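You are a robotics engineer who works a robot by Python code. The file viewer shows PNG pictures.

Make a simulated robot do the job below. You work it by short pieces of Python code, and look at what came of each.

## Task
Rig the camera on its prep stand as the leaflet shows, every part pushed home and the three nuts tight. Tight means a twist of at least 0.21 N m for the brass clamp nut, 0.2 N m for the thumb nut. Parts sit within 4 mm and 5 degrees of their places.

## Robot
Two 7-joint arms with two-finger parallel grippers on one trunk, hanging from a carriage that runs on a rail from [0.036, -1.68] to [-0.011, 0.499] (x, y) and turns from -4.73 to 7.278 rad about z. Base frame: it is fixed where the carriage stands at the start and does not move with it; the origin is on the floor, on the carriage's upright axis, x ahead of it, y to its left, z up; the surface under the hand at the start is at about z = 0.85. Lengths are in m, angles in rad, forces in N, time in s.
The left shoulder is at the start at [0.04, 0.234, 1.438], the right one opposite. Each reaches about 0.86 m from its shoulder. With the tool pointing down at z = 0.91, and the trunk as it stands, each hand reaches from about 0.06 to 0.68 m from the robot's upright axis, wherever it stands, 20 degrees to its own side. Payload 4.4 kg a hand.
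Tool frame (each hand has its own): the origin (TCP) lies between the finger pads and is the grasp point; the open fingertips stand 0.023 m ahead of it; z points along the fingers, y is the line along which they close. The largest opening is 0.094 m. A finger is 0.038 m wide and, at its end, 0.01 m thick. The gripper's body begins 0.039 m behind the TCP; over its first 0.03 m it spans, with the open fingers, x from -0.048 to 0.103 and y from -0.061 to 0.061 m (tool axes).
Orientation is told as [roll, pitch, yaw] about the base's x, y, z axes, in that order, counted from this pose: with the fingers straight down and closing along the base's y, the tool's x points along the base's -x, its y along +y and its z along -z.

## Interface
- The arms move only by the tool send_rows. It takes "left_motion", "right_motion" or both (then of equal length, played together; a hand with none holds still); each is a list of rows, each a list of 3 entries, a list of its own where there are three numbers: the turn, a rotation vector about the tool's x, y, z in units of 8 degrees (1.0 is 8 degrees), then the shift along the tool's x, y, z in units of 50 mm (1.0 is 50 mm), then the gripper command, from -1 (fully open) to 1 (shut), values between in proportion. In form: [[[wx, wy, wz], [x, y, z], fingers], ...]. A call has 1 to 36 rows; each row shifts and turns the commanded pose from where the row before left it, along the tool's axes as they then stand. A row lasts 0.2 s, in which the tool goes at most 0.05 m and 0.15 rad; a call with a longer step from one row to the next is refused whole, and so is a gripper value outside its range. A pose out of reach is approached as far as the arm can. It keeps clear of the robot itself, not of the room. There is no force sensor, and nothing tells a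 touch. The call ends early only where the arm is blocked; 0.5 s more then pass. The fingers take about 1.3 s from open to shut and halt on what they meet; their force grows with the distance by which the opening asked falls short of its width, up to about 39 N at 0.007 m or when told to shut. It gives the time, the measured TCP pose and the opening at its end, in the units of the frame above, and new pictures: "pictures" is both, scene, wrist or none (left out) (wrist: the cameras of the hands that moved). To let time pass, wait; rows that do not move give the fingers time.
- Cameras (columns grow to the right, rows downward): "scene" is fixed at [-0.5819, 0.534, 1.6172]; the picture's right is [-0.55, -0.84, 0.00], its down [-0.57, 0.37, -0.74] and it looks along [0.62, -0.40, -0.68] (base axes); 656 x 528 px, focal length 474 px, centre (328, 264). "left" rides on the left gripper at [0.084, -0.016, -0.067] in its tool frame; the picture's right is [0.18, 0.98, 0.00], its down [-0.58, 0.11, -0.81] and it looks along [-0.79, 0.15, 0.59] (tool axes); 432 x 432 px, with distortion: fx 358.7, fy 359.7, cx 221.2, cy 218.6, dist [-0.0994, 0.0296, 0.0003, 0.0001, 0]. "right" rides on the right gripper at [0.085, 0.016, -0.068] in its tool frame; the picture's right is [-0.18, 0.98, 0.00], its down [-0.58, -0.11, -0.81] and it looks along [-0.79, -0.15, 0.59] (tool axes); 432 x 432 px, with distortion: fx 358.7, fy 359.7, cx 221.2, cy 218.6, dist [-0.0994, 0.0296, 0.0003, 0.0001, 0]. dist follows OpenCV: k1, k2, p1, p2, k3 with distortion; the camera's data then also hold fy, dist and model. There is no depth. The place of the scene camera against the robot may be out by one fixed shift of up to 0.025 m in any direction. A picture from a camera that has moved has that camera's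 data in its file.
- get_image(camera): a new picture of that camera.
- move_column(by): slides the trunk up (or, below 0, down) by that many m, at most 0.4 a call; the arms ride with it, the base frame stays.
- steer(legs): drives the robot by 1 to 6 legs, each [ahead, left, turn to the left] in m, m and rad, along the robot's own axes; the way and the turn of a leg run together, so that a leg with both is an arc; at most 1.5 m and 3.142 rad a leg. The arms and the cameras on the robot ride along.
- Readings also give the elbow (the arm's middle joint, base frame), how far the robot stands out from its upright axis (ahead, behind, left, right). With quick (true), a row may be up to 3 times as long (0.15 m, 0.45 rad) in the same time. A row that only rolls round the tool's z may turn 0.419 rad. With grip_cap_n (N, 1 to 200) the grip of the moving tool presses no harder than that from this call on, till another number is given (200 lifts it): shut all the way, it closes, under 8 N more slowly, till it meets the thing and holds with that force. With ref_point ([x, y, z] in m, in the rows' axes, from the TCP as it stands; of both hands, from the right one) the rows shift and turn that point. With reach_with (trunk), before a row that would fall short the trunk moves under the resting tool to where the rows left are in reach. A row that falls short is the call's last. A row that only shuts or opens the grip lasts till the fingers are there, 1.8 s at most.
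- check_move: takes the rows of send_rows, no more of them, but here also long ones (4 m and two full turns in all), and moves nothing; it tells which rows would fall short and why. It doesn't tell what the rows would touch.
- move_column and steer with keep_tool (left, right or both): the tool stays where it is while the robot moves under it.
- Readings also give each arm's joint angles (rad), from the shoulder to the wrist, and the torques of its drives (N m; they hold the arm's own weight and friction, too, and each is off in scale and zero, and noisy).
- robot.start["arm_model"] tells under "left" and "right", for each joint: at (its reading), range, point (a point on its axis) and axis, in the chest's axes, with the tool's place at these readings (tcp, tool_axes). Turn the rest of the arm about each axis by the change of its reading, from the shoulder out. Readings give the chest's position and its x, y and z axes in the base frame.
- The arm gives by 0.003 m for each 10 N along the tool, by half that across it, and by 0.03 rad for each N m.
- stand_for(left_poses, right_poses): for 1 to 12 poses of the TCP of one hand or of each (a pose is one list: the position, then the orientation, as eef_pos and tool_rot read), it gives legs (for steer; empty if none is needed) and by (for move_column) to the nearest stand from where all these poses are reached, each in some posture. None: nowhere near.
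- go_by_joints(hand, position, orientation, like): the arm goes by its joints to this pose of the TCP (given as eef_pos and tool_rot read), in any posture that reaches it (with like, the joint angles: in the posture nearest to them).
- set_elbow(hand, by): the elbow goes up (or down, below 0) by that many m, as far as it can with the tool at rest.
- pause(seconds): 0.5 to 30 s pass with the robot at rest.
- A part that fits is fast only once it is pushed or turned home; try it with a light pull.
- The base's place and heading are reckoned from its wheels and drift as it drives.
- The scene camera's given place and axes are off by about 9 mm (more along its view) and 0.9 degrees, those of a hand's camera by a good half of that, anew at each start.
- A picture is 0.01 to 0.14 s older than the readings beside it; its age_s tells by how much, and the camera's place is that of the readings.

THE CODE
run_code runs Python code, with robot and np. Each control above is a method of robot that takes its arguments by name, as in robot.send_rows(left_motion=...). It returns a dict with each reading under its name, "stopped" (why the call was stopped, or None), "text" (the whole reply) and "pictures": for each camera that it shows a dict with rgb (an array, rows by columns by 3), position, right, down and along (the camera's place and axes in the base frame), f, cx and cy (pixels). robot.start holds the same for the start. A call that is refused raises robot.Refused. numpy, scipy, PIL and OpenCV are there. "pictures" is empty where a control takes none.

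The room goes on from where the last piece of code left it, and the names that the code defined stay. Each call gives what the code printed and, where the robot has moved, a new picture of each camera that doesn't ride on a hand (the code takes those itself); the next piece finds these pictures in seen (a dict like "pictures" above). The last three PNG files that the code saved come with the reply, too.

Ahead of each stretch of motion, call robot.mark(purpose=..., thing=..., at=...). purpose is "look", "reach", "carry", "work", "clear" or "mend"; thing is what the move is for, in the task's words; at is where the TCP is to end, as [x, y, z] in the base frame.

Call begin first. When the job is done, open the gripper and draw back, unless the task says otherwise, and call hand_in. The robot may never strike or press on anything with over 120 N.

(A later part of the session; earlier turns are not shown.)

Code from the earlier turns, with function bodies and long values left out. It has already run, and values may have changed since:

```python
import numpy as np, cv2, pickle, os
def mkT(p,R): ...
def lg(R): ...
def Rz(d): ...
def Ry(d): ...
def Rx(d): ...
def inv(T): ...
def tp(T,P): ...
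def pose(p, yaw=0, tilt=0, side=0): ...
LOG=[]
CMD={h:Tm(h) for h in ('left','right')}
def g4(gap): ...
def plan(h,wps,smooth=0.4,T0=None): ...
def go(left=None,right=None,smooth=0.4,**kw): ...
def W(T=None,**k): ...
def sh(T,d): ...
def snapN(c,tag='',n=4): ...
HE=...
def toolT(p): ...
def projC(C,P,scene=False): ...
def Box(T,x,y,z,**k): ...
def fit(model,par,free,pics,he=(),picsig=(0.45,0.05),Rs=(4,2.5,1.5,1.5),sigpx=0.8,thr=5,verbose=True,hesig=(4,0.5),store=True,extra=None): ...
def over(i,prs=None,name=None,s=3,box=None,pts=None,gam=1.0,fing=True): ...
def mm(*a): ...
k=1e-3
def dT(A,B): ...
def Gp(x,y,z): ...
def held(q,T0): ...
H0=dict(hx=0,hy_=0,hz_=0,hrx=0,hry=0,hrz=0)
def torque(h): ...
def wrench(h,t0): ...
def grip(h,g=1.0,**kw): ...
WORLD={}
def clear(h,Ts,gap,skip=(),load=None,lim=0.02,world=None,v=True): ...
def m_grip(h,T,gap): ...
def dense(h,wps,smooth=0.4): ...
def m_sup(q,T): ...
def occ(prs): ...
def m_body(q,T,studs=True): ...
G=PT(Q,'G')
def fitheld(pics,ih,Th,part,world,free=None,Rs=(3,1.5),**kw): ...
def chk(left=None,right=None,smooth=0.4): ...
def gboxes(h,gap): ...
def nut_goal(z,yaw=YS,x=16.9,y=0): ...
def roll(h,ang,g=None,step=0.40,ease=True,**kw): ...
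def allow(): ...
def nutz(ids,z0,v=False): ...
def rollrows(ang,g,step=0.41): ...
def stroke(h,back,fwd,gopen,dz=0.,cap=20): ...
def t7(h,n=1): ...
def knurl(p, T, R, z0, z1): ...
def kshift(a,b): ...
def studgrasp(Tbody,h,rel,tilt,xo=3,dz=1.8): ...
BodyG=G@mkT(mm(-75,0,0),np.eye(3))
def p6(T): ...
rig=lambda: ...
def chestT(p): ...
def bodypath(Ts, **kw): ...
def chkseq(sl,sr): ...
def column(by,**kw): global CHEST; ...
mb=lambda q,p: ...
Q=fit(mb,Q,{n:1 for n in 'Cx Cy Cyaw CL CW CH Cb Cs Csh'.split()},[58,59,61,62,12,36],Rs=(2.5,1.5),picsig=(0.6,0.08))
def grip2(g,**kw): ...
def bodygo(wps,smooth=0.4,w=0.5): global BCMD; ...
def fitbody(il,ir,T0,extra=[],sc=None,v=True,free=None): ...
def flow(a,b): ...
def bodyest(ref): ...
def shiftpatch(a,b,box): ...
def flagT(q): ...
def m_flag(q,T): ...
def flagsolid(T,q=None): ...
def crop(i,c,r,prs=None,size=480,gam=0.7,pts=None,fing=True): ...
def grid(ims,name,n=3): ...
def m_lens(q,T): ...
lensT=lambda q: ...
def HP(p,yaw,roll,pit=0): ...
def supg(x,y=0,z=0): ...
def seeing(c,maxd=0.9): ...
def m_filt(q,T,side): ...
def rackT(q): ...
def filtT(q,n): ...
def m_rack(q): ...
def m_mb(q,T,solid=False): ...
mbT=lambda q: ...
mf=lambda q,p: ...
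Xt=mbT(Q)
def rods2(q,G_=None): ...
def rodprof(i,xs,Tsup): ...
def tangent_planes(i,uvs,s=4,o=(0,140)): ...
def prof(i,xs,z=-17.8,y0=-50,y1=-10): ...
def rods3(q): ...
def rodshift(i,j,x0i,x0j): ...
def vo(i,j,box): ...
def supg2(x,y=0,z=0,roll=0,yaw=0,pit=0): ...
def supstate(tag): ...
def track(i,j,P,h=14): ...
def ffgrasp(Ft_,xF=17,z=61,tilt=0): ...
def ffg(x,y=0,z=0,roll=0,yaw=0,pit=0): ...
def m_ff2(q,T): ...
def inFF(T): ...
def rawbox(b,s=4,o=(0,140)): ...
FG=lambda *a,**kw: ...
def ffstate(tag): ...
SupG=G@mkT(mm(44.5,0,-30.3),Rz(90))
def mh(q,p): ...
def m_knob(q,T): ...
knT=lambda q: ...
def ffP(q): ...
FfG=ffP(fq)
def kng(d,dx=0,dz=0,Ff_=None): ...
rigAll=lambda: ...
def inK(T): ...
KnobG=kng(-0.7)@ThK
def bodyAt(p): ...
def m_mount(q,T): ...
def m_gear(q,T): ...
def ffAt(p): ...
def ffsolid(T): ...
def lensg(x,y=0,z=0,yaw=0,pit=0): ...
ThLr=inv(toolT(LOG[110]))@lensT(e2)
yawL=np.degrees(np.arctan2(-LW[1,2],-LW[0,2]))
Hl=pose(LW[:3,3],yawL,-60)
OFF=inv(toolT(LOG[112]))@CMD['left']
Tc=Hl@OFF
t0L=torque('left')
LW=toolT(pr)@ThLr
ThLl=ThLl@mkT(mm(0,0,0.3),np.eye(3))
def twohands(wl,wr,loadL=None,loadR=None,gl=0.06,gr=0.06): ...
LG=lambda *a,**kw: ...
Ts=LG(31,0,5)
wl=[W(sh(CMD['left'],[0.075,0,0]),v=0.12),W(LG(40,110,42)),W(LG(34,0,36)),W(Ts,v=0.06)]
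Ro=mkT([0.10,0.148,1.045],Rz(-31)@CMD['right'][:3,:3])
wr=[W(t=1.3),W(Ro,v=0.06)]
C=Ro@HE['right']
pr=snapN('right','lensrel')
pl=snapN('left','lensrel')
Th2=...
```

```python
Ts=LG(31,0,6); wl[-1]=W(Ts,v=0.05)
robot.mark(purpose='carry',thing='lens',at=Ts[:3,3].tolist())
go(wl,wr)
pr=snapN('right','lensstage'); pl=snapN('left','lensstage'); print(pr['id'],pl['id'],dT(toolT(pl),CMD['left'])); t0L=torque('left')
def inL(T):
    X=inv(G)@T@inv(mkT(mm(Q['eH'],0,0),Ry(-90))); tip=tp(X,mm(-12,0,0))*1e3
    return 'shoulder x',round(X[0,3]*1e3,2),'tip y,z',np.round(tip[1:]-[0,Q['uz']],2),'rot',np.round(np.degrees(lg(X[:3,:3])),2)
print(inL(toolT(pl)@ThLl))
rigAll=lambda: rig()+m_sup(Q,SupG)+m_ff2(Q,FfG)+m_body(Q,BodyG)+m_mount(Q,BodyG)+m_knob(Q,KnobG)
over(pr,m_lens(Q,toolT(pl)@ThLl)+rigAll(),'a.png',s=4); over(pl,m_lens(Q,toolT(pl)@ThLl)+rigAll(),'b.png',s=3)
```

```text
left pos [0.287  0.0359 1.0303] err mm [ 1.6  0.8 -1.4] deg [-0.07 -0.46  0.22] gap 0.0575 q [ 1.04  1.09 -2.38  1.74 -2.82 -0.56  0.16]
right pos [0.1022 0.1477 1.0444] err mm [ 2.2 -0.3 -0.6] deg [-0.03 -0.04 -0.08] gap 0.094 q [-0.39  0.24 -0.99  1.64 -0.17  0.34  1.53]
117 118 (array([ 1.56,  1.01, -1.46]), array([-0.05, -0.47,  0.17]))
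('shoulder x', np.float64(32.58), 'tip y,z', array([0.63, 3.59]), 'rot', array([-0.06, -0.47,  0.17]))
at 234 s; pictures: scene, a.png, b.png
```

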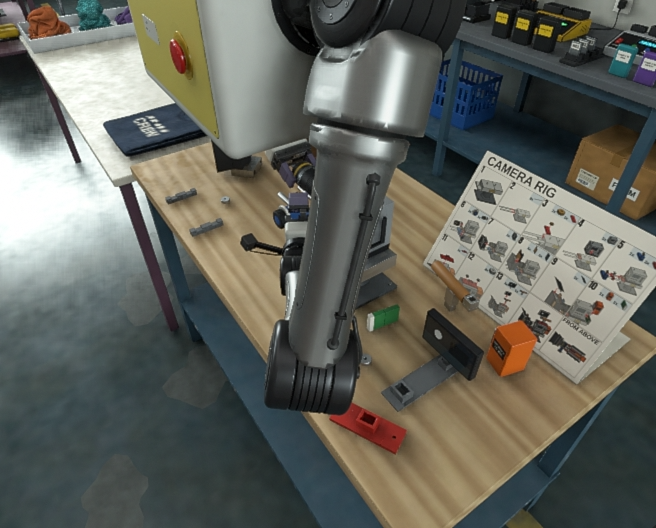

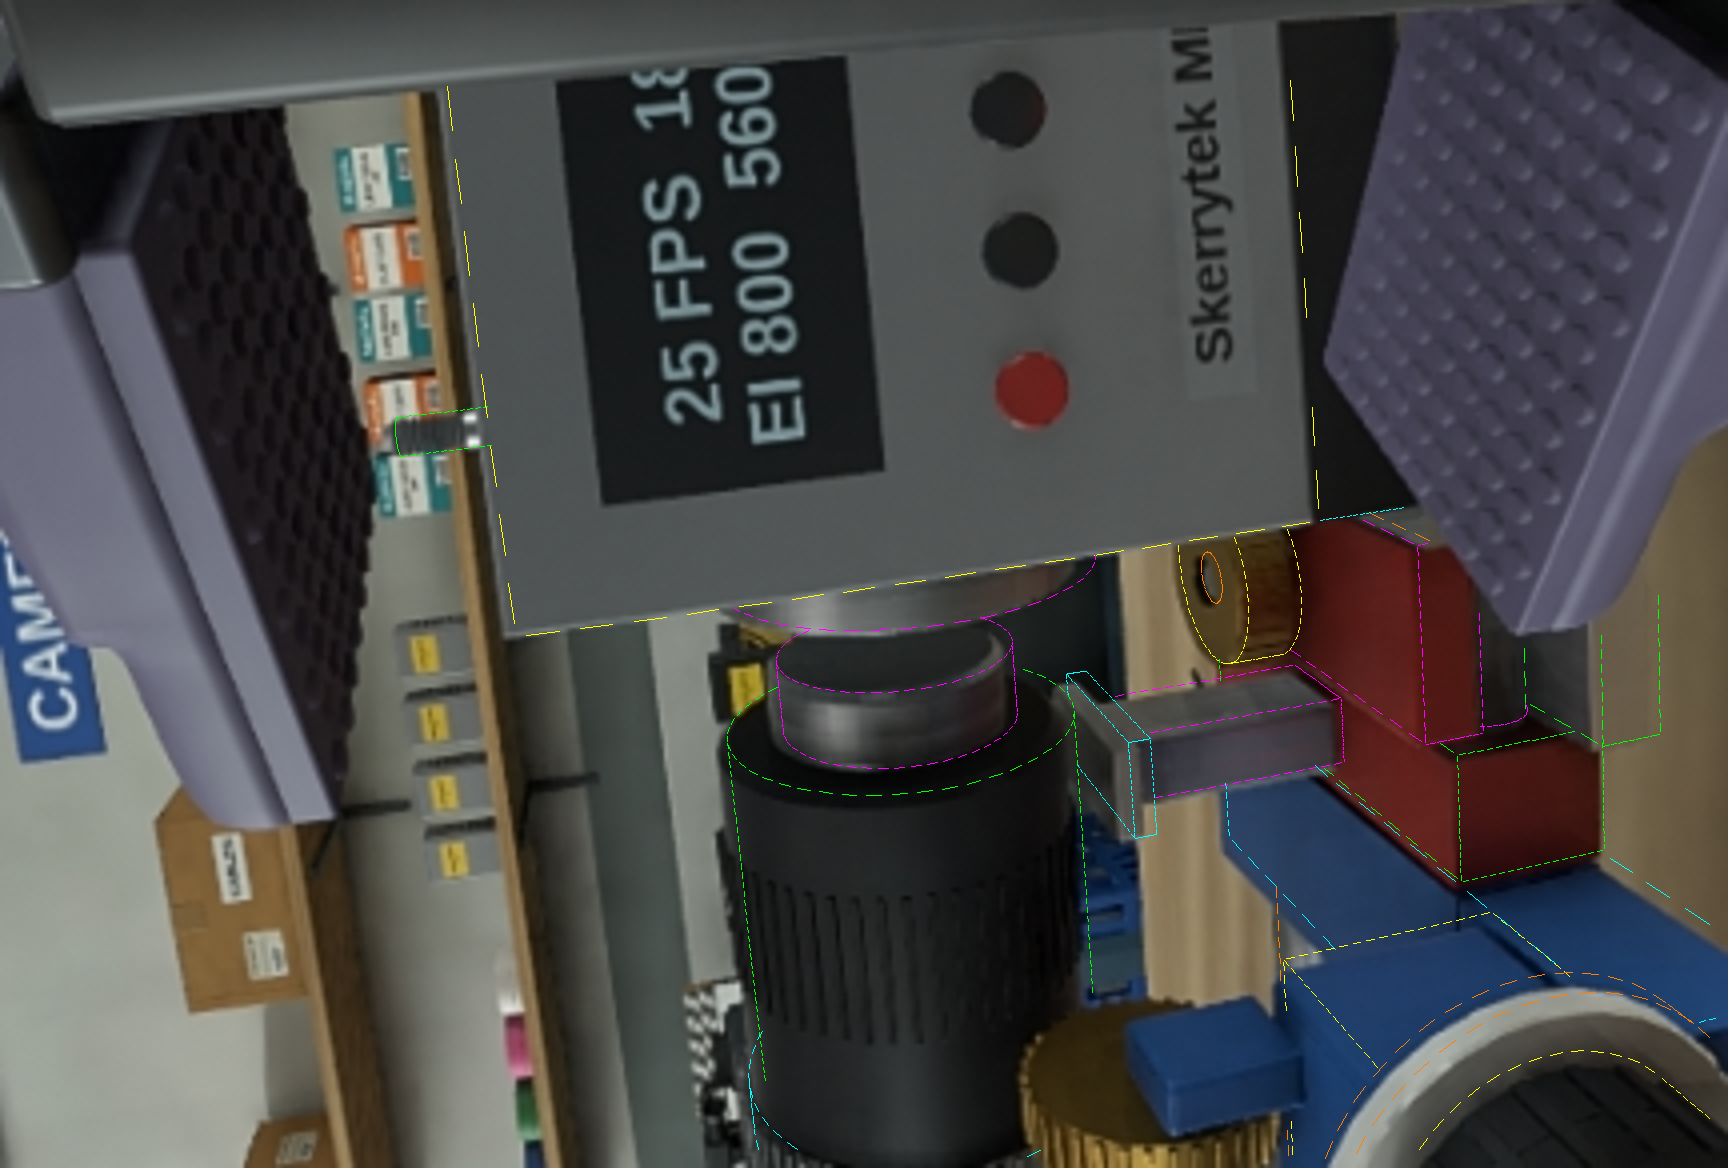

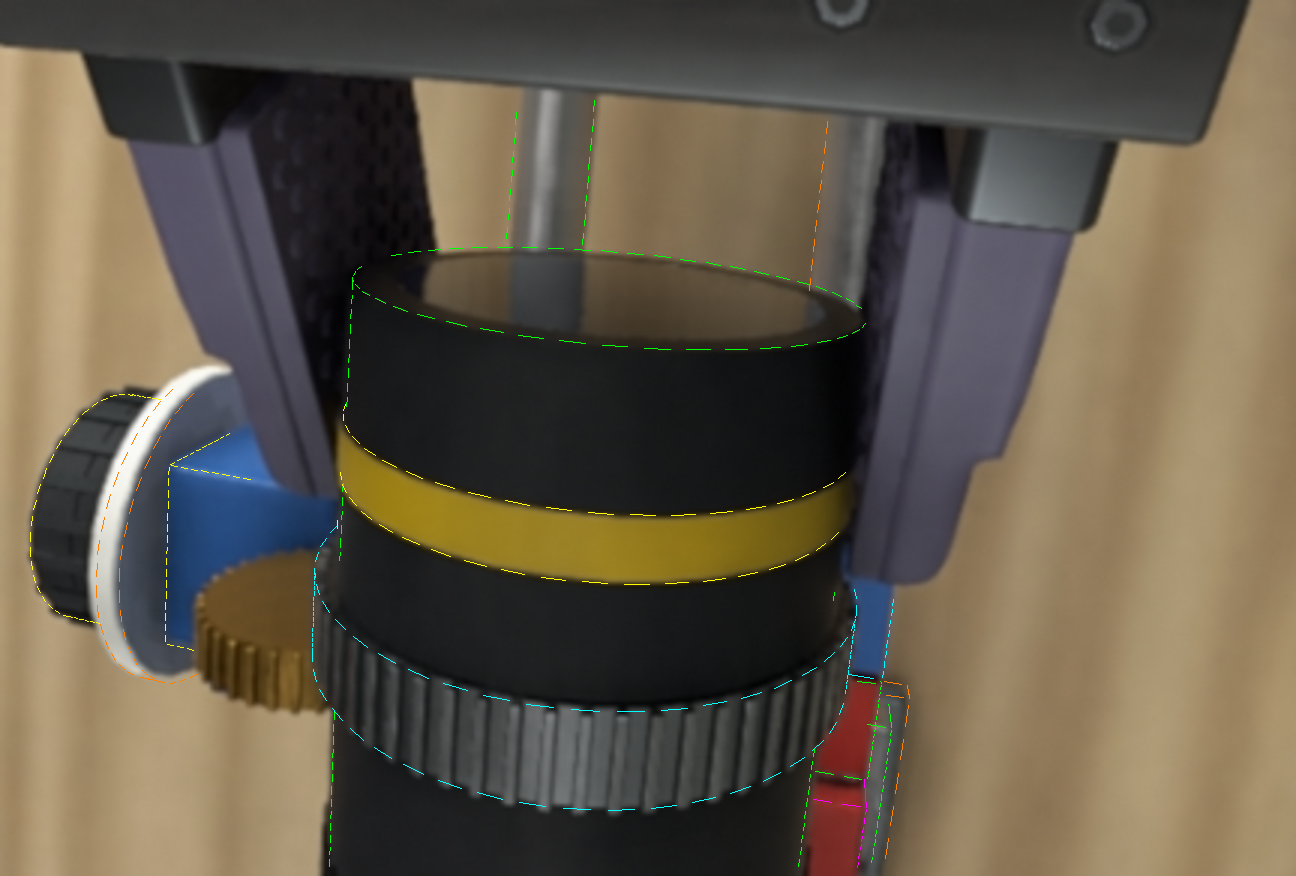

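```python
def lensfit(il,ir,Th,free,par=None):
    def m(q,p): return m_lens(q,p['all'][il]@held(q,Th))+rig()+m_sup(q,SupG)+m_ff2(Q,FfG)[:2]+occ(ffsolid(FfG)[2:])+m_body(q,BodyG)+m_mount(q,BodyG)+occ(m_knob(Q,KnobG)[:2])
    return fit(m,{**Q,**H0,**(par or {})},free,[il,ir],picsig=(0.7,0.07),Rs=(4,2.5,1.5),store=True,thr=4)
q=lensfit(118,117,ThLl,dict(hx=.4,hy_=.2,hz_=.4,hrx=.15,hry=.3,uz=1,uR=.5,uL=.3,CH=.5,Cb=.5,SsH=1,SpH=1))
Lw=toolT(LOG[118])@held(q,ThLl); print(inL(Lw),'(relative to old uz)',q['uz']-Q['uz'])
Q2={**Q,**{a:q[a] for a in('uz','uR','uL','CH','Cb','SsH','SpH')}}
over(117,m_lens(Q,Lw)+m_mount(Q2,BodyG)+m_body(Q2,BodyG)+m_sup(Q2,SupG),'a.png',s=11,box=(150,255,320,390),gam=0.6)
```

```text
hx=0.14(0.13) hy_=0.04(0.07) hz_=0.18(0.07) hrx=0.09(0.08) hry=0.13(0.09) uz=65.84(0.54) uR=30.37(0.41) uL=12.20(0.20) CH=123.51(0.24) Cb=16.18(0.21) SsH=62.62(0.27) SpH=62.33(0.23)
 pic 118 n 339 med 0.42 dpose mm [-0.29 -0.1   0.22] deg [ 0.   -0.05  0.07]
 pic 117 n 843 med 0.41 dpose mm [-0.11 -0.79 -1.46] deg [-0.    0.11 -0.06]
('shoulder x', np.float64(32.11), 'tip y,z', array([0.26, 4.1 ]), 'rot', array([-0.06, -0.39,  0.32])) (relative to old uz) 0.7935695808476595
at 234 s; pictures: a.png
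```

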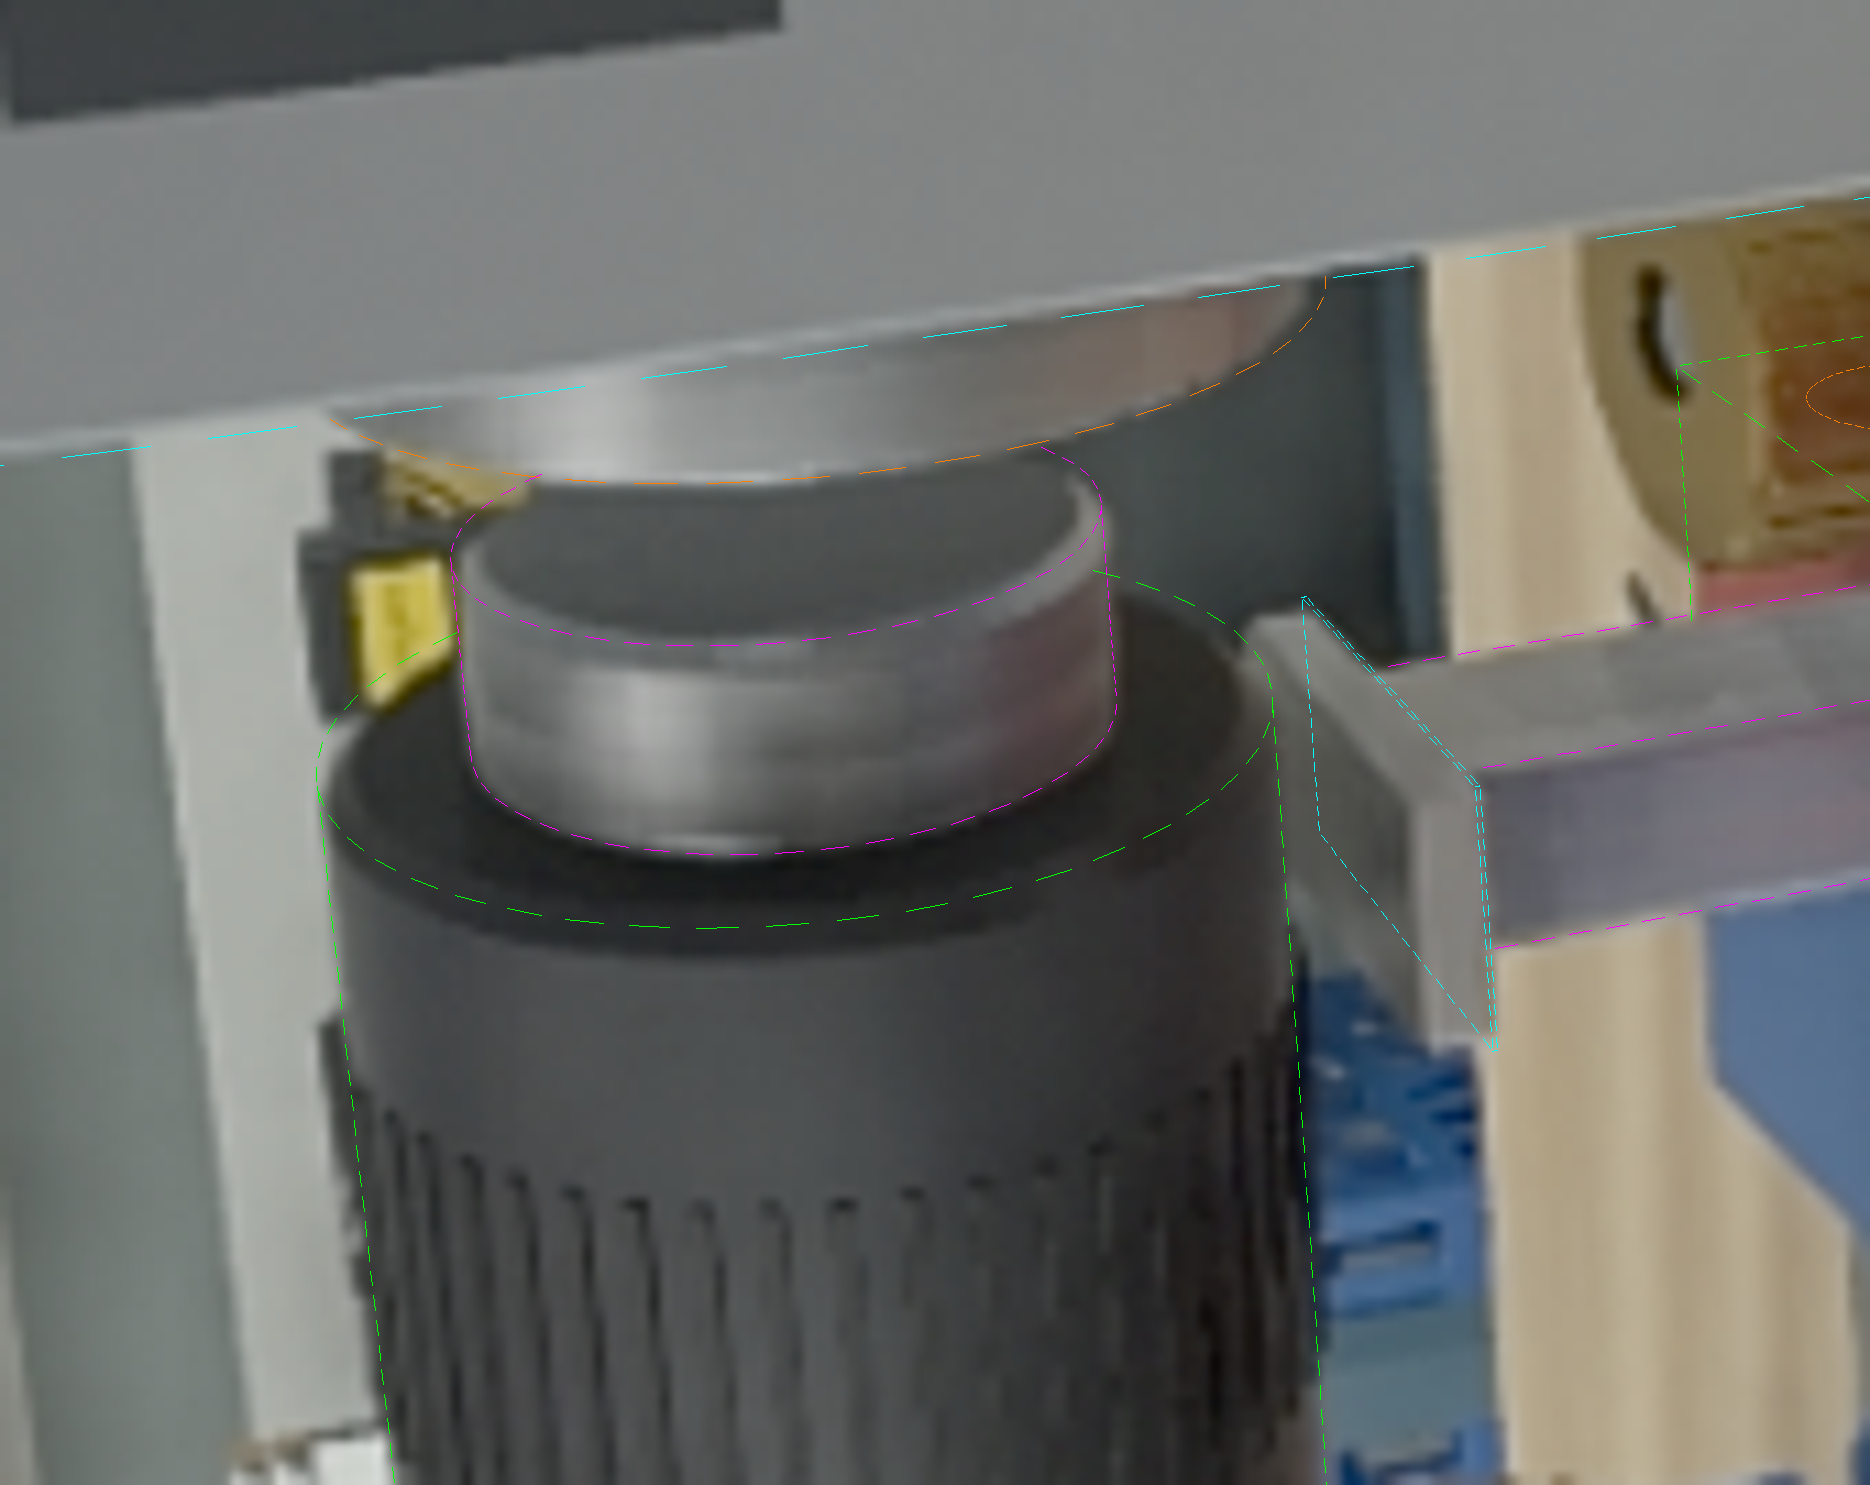

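```python
ThLl=held(q,ThLl); Q.update(uz=66.0,uR=30.2,uL=12.2,SpH=62.3,SsH=66.4)
OFF=inv(toolT(LOG[118]))@CMD['left']
robot.mark(purpose='work',thing='lens',at=LG(7.2)[:3,3].tolist())
go([W(LG(26,0,0.3)@OFF,v=0.02),W(LG(21,0,0.3)@OFF,v=0.02)])
pr=snapN('right','lensmouth'); pl=snapN('left','lensmouth'); t0L=torque('left')
print(inL(toolT(pl)@ThLl))
q=lensfit(pl['id'],pr['id'],ThLl,dict(hx=.15,hy_=.1,hz_=.15,hrx=.05,hry=.1))
Lw=toolT(pl)@held(q,ThLl); print(inL(Lw))
over(pr,m_lens(Q,Lw)+m_mount(Q,BodyG)+m_body(Q,BodyG)+m_sup(Q,SupG),'a.png',s=11,box=(150,255,320,390),gam=0.6)
```

```text
left pos [0.2761 0.0343 1.0287] err mm [1.8 0.3 0.7] deg [-0.25 -0.56  0.11] gap 0.0575 q [ 1.03  1.07 -2.36  1.73 -2.81 -0.55  0.15]
('shoulder x', np.float64(22.15), 'tip y,z', array([-0.4 ,  1.45]), 'rot', array([-0.19, -0.04, -0.17]))
hx=0.02(0.10) hy_=0.03(0.05) hz_=0.00(0.06) hrx=0.00(0.04) hry=0.03(0.07)
 pic 120 n 334 med 0.44 dpose mm [-0.28 -0.01 -0.5 ] deg [ 0.   -0.03  0.04]
 pic 119 n 802 med 0.42 dpose mm [-0.32 -0.53 -1.5 ] deg [-0.    0.12 -0.05]
('shoulder x', np.float64(21.87), 'tip y,z', array([-0.46,  0.97]), 'rot', array([-0.18, -0.04, -0.13]))
at 235 s; pictures: scene, a.png
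```

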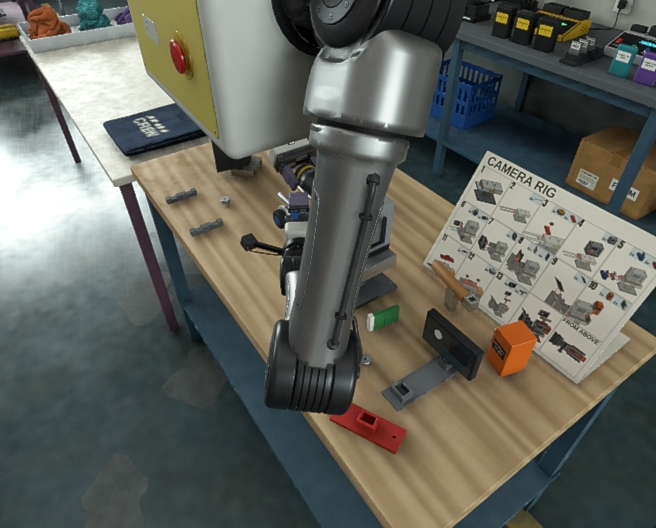

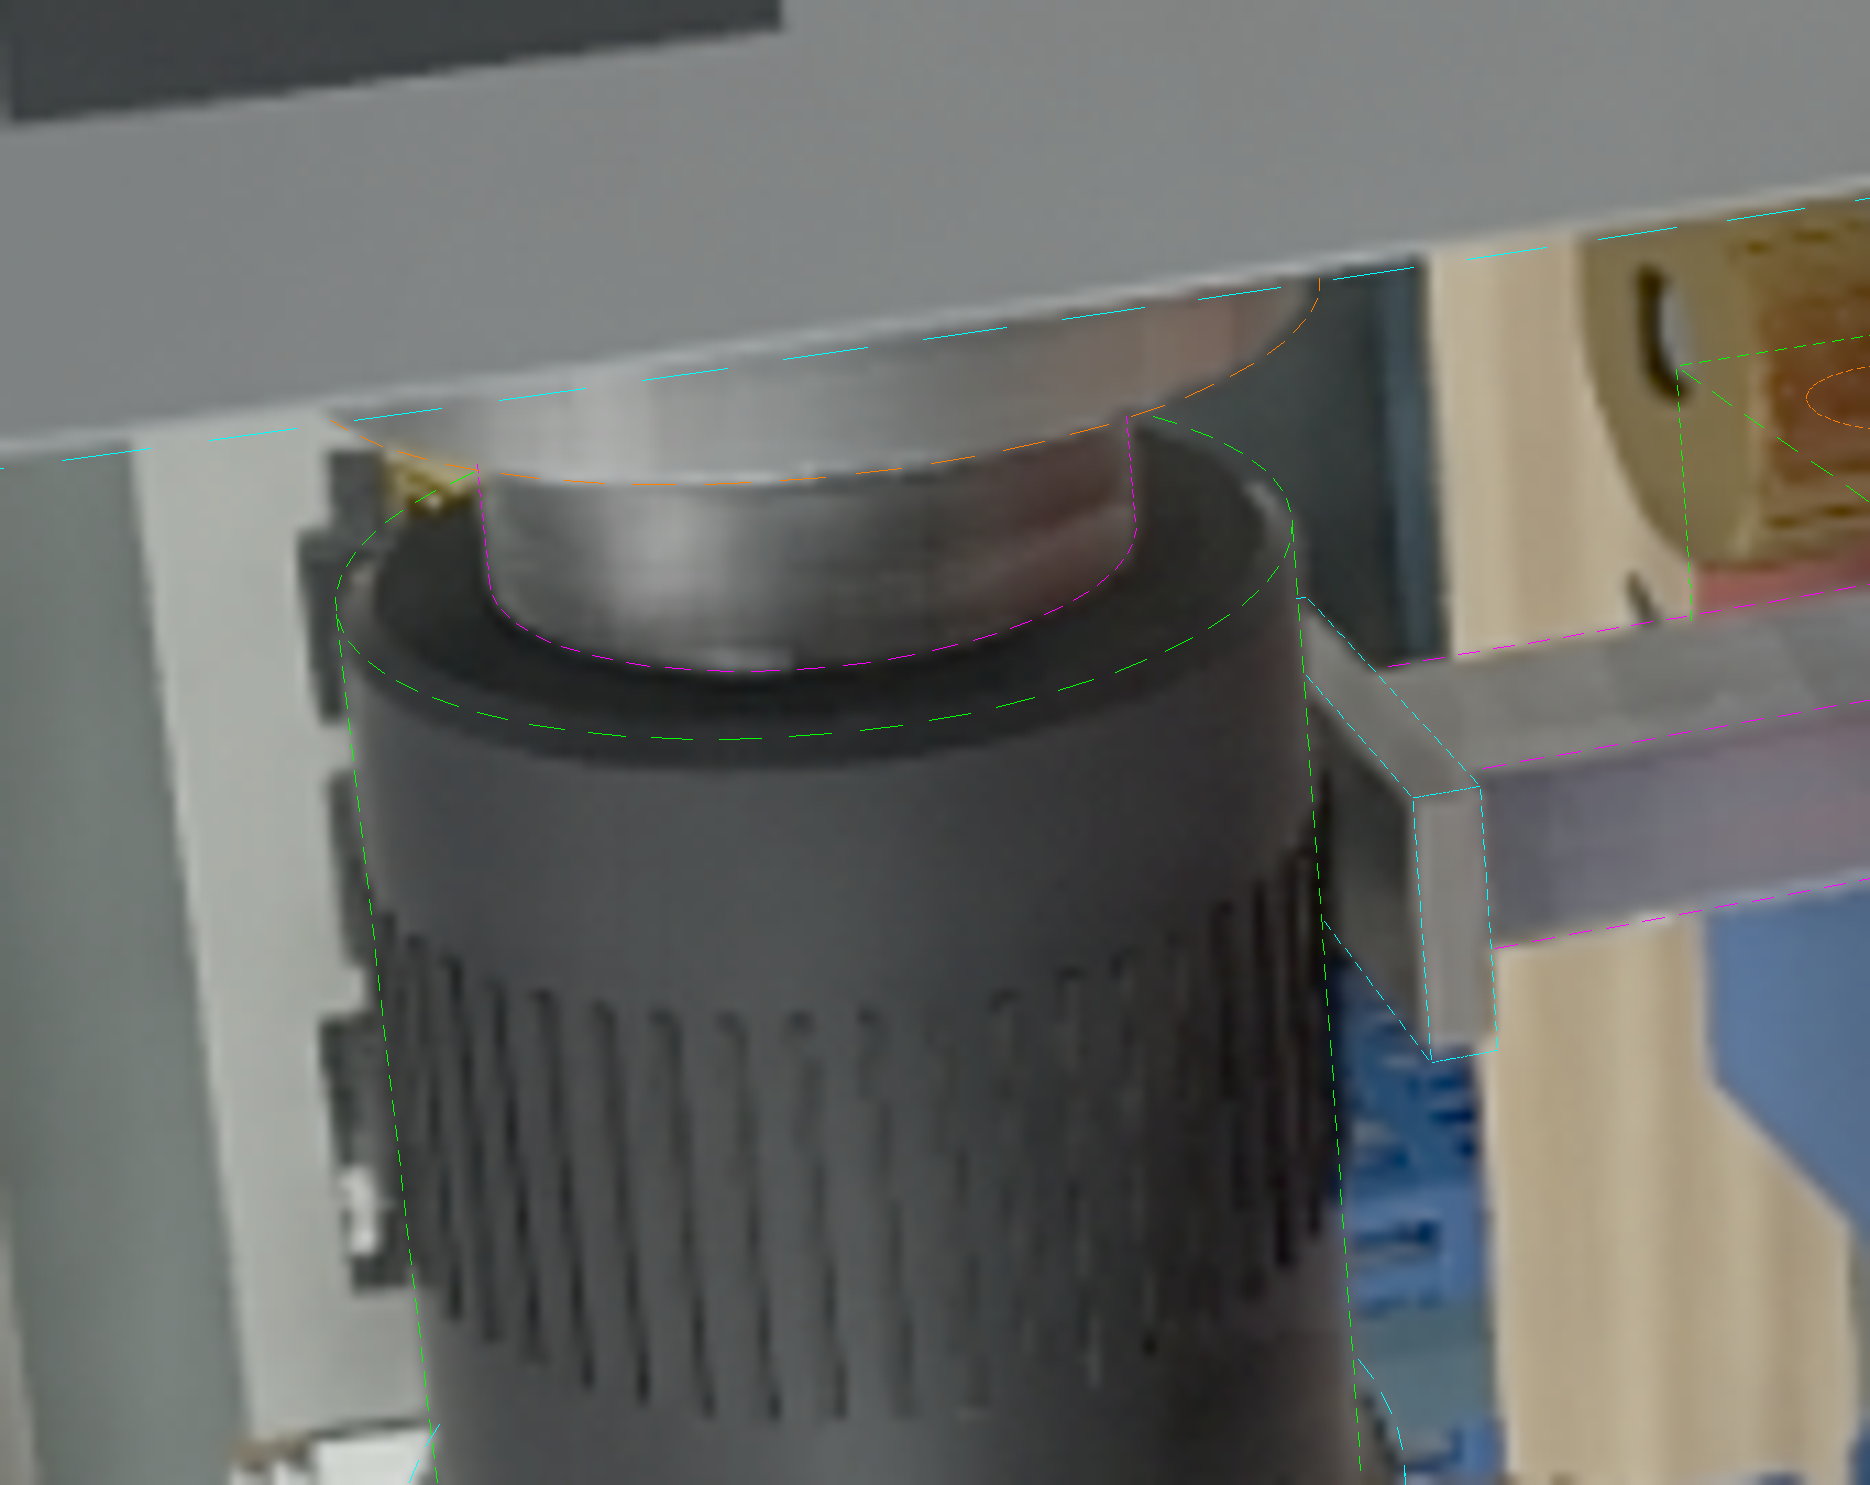

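```python
go([W(LG(19.5,0.5,-0.6)@OFF,t=0.4),W(LG(12,0.5,-0.6)@OFF,v=0.012)])
pr=snapN('right','lensin'); pl=snapN('left','lensin')
print(inL(toolT(pl)@ThLl),inL(pl['T']@ThLl),wrench('left',t0L),'body px',shiftpatch(LOG[119],pr,rawbox((540,100,1260,460))))
over(pr,m_lens(Q,toolT(pl)@ThLl)+m_mount(Q,BodyG)+m_body(Q,BodyG)+m_sup(Q,SupG),'a.png',s=8,box=(150,255,320,390),gam=0.6)
```

```text
left pos [0.2666 0.0355 1.0257] err mm [ 1.3  1.2 -1.4] deg [-0.28 -0.05 -0.3 ] gap 0.0575 q [ 1.01  1.05 -2.35  1.74 -2.8  -0.54  0.14]
('shoulder x', np.float64(11.85), 'tip y,z', array([1.34, 0.2 ]), 'rot', array([-0.21,  0.54, -0.59])) ('shoulder x', np.float64(12.04), 'tip y,z', array([1.91, 0.19]), 'rot', array([-0.22,  0.47, -0.53])) [ 0.73 -2.09 -3.41  0.26  0.04 -0.12] body px [ 0.24 -0.61]
at 237 s; pictures: scene, a.png
```

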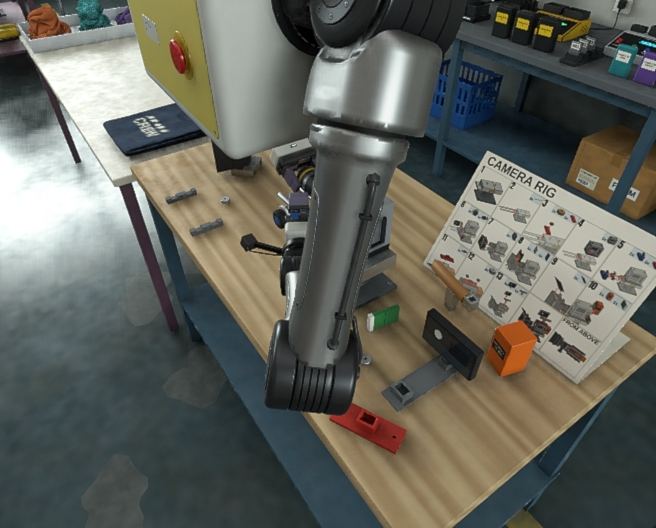

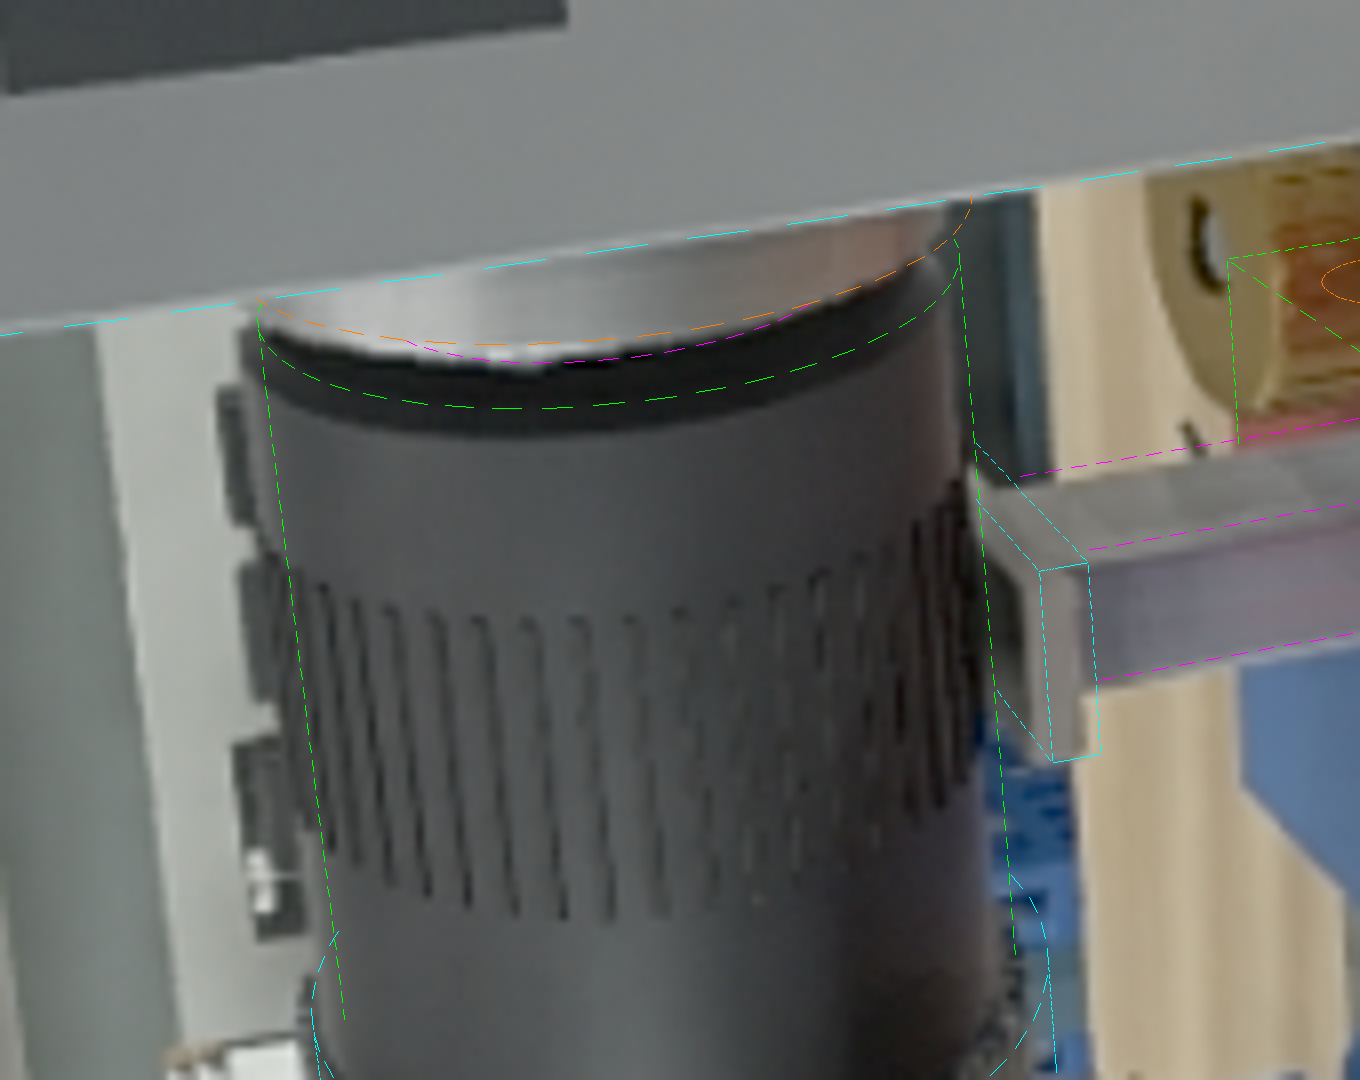

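```python
go([W(LG(2.5,0.0,-0.3,0.3,-0.3)@OFF,v=0.01)])
pr=snapN('right','lenshome'); pl=snapN('left','lenshome'); print(pr['id'],pl['id'])
print(inL(toolT(pl)@ThLl),inL(pl['T']@ThLl),wrench('left',t0L),'body px',shiftpatch(LOG[119],pr,rawbox((540,100,1260,460))),'bg',shiftpatch(LOG[119],pr,rawbox((1200,530,1400,720))))
over(pr,None,'a.png',s=8,box=(150,255,320,390),gam=0.6)
```

```text
left pos [0.2622 0.0351 1.0267] err mm [ 6.4  1.  -1.3] deg [-0.2  -0.21 -0.06] gap 0.0575 q [ 1.01  1.05 -2.34  1.75 -2.79 -0.51  0.14]
123 124
('shoulder x', np.float64(7.6), 'tip y,z', array([0.22, 0.4 ]), 'rot', array([-0.15,  0.02, -0.03])) ('shoulder x', np.float64(7.62), 'tip y,z', array([0.5 , 0.25]), 'rot', array([-0.14,  0.01,  0.01])) [-6.93  0.21  0.88 -0.24 -0.62  0.38] body px [0.1  2.25] bg [-0.13  2.22]
at 238 s; pictures: scene, a.png
```

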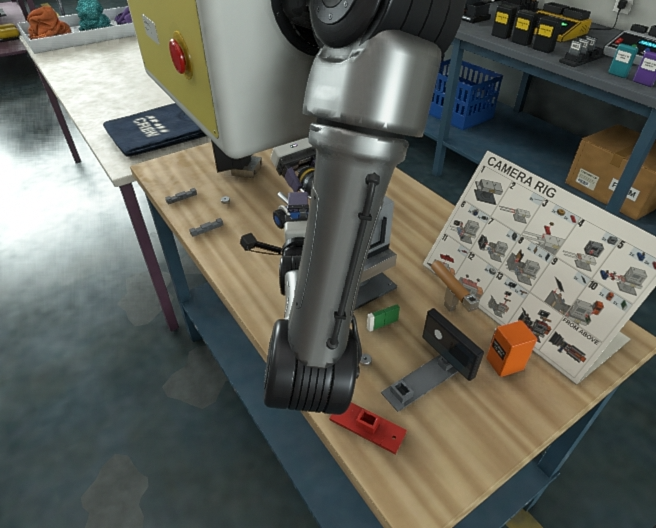

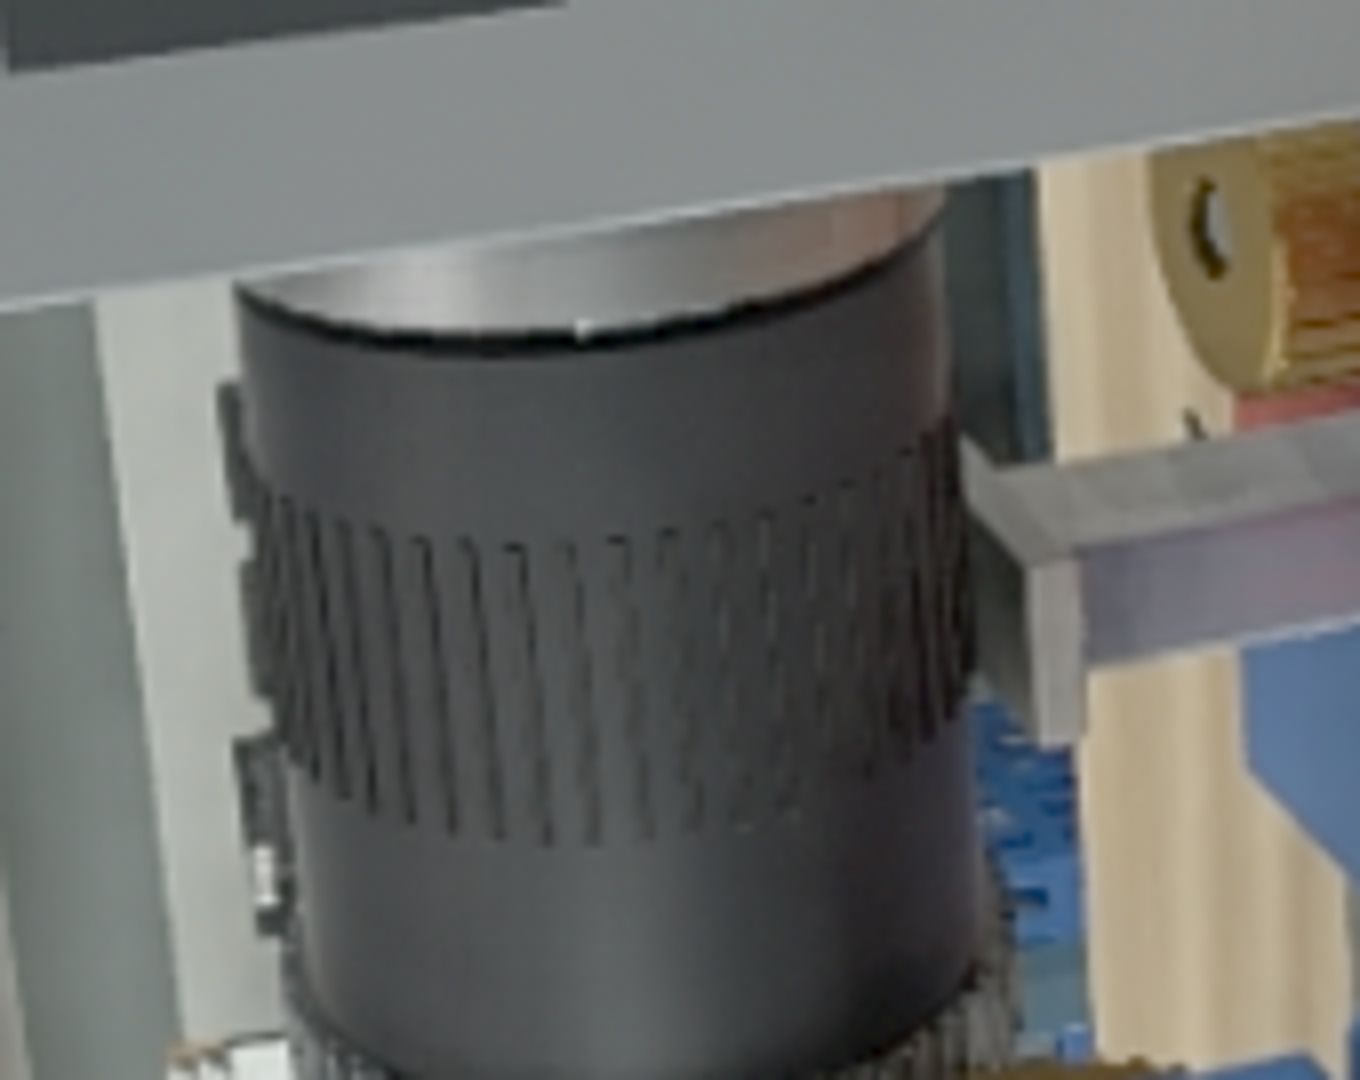

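```python
go([W(LG(11.5,0.0,-0.3,0.3,-0.3)@OFF,v=0.012)])
pr=snapN('right','lenspull'); pl=snapN('left','lenspull'); print(pr['id'],pl['id'])
print(inL(toolT(pl)@ThLl),inL(pl['T']@ThLl),wrench('left',t0L))
print('body',shiftpatch(LOG[123],pr,rawbox((540,100,1260,460))),'nut',shiftpatch(LOG[123],pr,rawbox((1200,530,1400,720))),'lens',shiftpatch(LOG[123],pr,rawbox((770,720,1040,920))))
over(pr,None,'a.png',s=8,box=(150,255,320,390),gam=0.6)
```

```text
left pos [0.2624 0.0349 1.0267] err mm [-2.4  0.6 -1.3] deg [-0.17  0.02 -0.17] gap 0.0575 q [ 1.01  1.06 -2.34  1.75 -2.79 -0.52  0.14]
125 126
('shoulder x', np.float64(8.3), 'tip y,z', array([0.4, 0.8]), 'rot', array([-0.1 ,  0.17, -0.13])) ('shoulder x', np.float64(7.82), 'tip y,z', array([0.51, 0.72]), 'rot', array([-0.11,  0.24, -0.1 ])) [ 7.67 -1.37 -5.54 -0.01  0.32 -0.11]
body [ 0.29 -0.92] nut [ 0.09 -4.11] lens [ 0.04 -5.15]
at 240 s; pictures: scene, a.png
```

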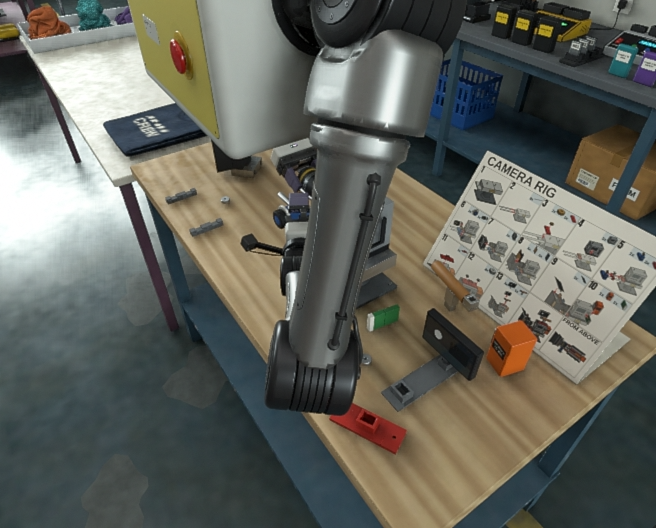

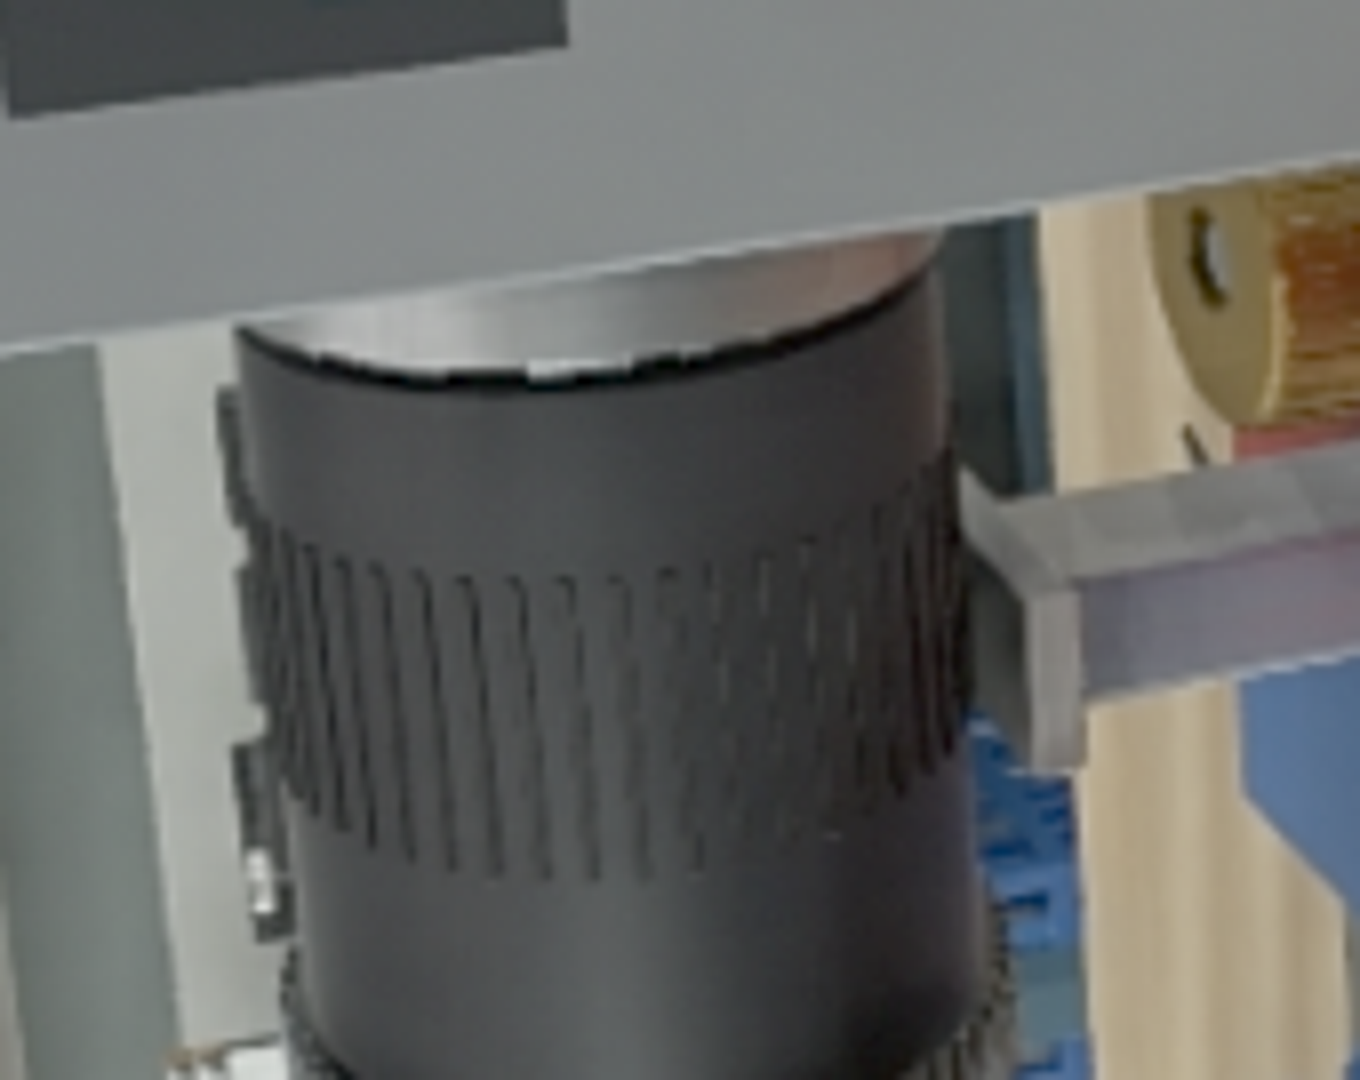

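```python
LensG=lensg(7.3); WORLD['lens']=m_lens(Q,LensG)
def mbsolid(T):
    q=Q; g=lambda n:q['x'+n]*k; o=m_mb(q,T,True); rear=Box(T,(g('s0'),g('s0')+.0045),(-g('sW')/2,g('sW')/2),(g('sb'),g('st')))
    sides=[Box(T,(g('s0'),g('s1')),sorted((s*.048,s*g('sW')/2)),(g('sb'),g('st'))) for s in(-1,1)]
    return [o[0],rear,o[2]]+sides+o[3:]
WORLD['matte']=mbsolid(Xt)
def mbgrasp(T,z=152.6): return T@pose(mm(Q['xs0']+2.2,0,z),-90)
Tg=mbgrasp(Xt); Tpre=sh(Tg,[0,0,0.04]); ThX=inv(Tg)@Xt
clear('left',[Tg,sh(Tg,[0,0,.01]),Tpre],0.017)
def mbg(x,y=0,z=0,roll=0,yaw=0,pit=0): return G@mkT(mm(x,y,-17.8+z),Rx(roll)@Rz(yaw)@Ry(pit))@mkT(mm(0,0,-12.2),np.eye(3))
clear('left',[mbg(89)@inv(ThX)],0.0045,skip=('matte',),load=mbsolid(ThX),lim=0.03); clear('left',[mbg(89)@inv(ThX)],0.017,skip=('matte',),lim=0.03)
Lrel=LG(7.3,0.0,-0.3,0.3,-0.3)@OFF
wl=[W(sh(Lrel,[0.045,0.001,0.012]),v=0.12),W(pose([0.46,0.03,1.085],-20,-32),g=g4(0.017)),W(sh(Tpre,[-0.02,0,0.025])),W(Tpre,v=0.1)]
Ro2=mkT([0.215,0.205,1.0],Rz(21)@CMD['right'][:3,:3]); wr=[W(t=1.0),W(sh(CMD['right'],[0.04,0.045,-0.01]),v=0.1),W(Ro2,v=0.1)]
clear('left',dense('left',wl)[:8],0.08,lim=0.02); clear('left',dense('left',wl)[8:],0.05,lim=0.03); clear('right',dense('right',wr),0.094,lim=0.04); twohands(wl,wr,None,None,0.08,0.094)
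chk(wl+[W(Tg),W(sh(Tg,[0,0,0.08])),W(mbg(207)@inv(ThX)),W(mbg(86)@inv(ThX))],wr)
C=Ro2@HE['right']; print(431-projC(C,np.array([Gp(205,30,-18),Gp(205,-30,-18),Gp(130,0,124),Gp(180,0,148),Gp(89,44,-18)])))
```

```text
clear: fin+/matte 3.5, tip+/matte 6.2, fin-/matte 6.3, tip-/matte 6.3, rail/matte 13.7
  clear: LOAD/rods -5.4, LOAD/ff -0.0, LOAD/lens 3.0, tip-/lens 5.0, tip+/lens 9.0, LOAD/knob 23.9, fin-/lens 27.9, fin+/lens 29.0
  clear: tip-/lens 5.0, tip+/lens 14.6, fin-/lens 27.7
  clear: tip+/lens 10.6, tip-/lens 11.6, fin+/lens 13.5, fin-/lens 14.4, tip+/ff 16.6
  clear: tip+/matte 12.9, fin+/matte 20.6, tip-/matte 27.8
  clear: tip-/knob 33.9
hands apart [100, 100, 100, 100, 100, 100, 100, 100, 100, 100, 100, 100, 100, 100, 100, 100]
29 rows: left hand would fall short: row 4, 5, 6, 7, 8, 9, 10, 11, 19, 20, 21, 22, 23, 24, 25, 26, 27, 28 (row 4: joint 3, 5 at its end (1 is at the shoulder); short by 0.024 m and 0.087 rad; another posture of the arm reaches the last pose; with reach_with the robot looks for a place from which the rows are in reach)
[[258.5303 281.7086]
 [240.8489 245.8216]
 [ 74.9178 205.1798]
 [ 58.1039 262.1286]
 [269.2461 154.6967]]
at 240 s; pictures: scene
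```

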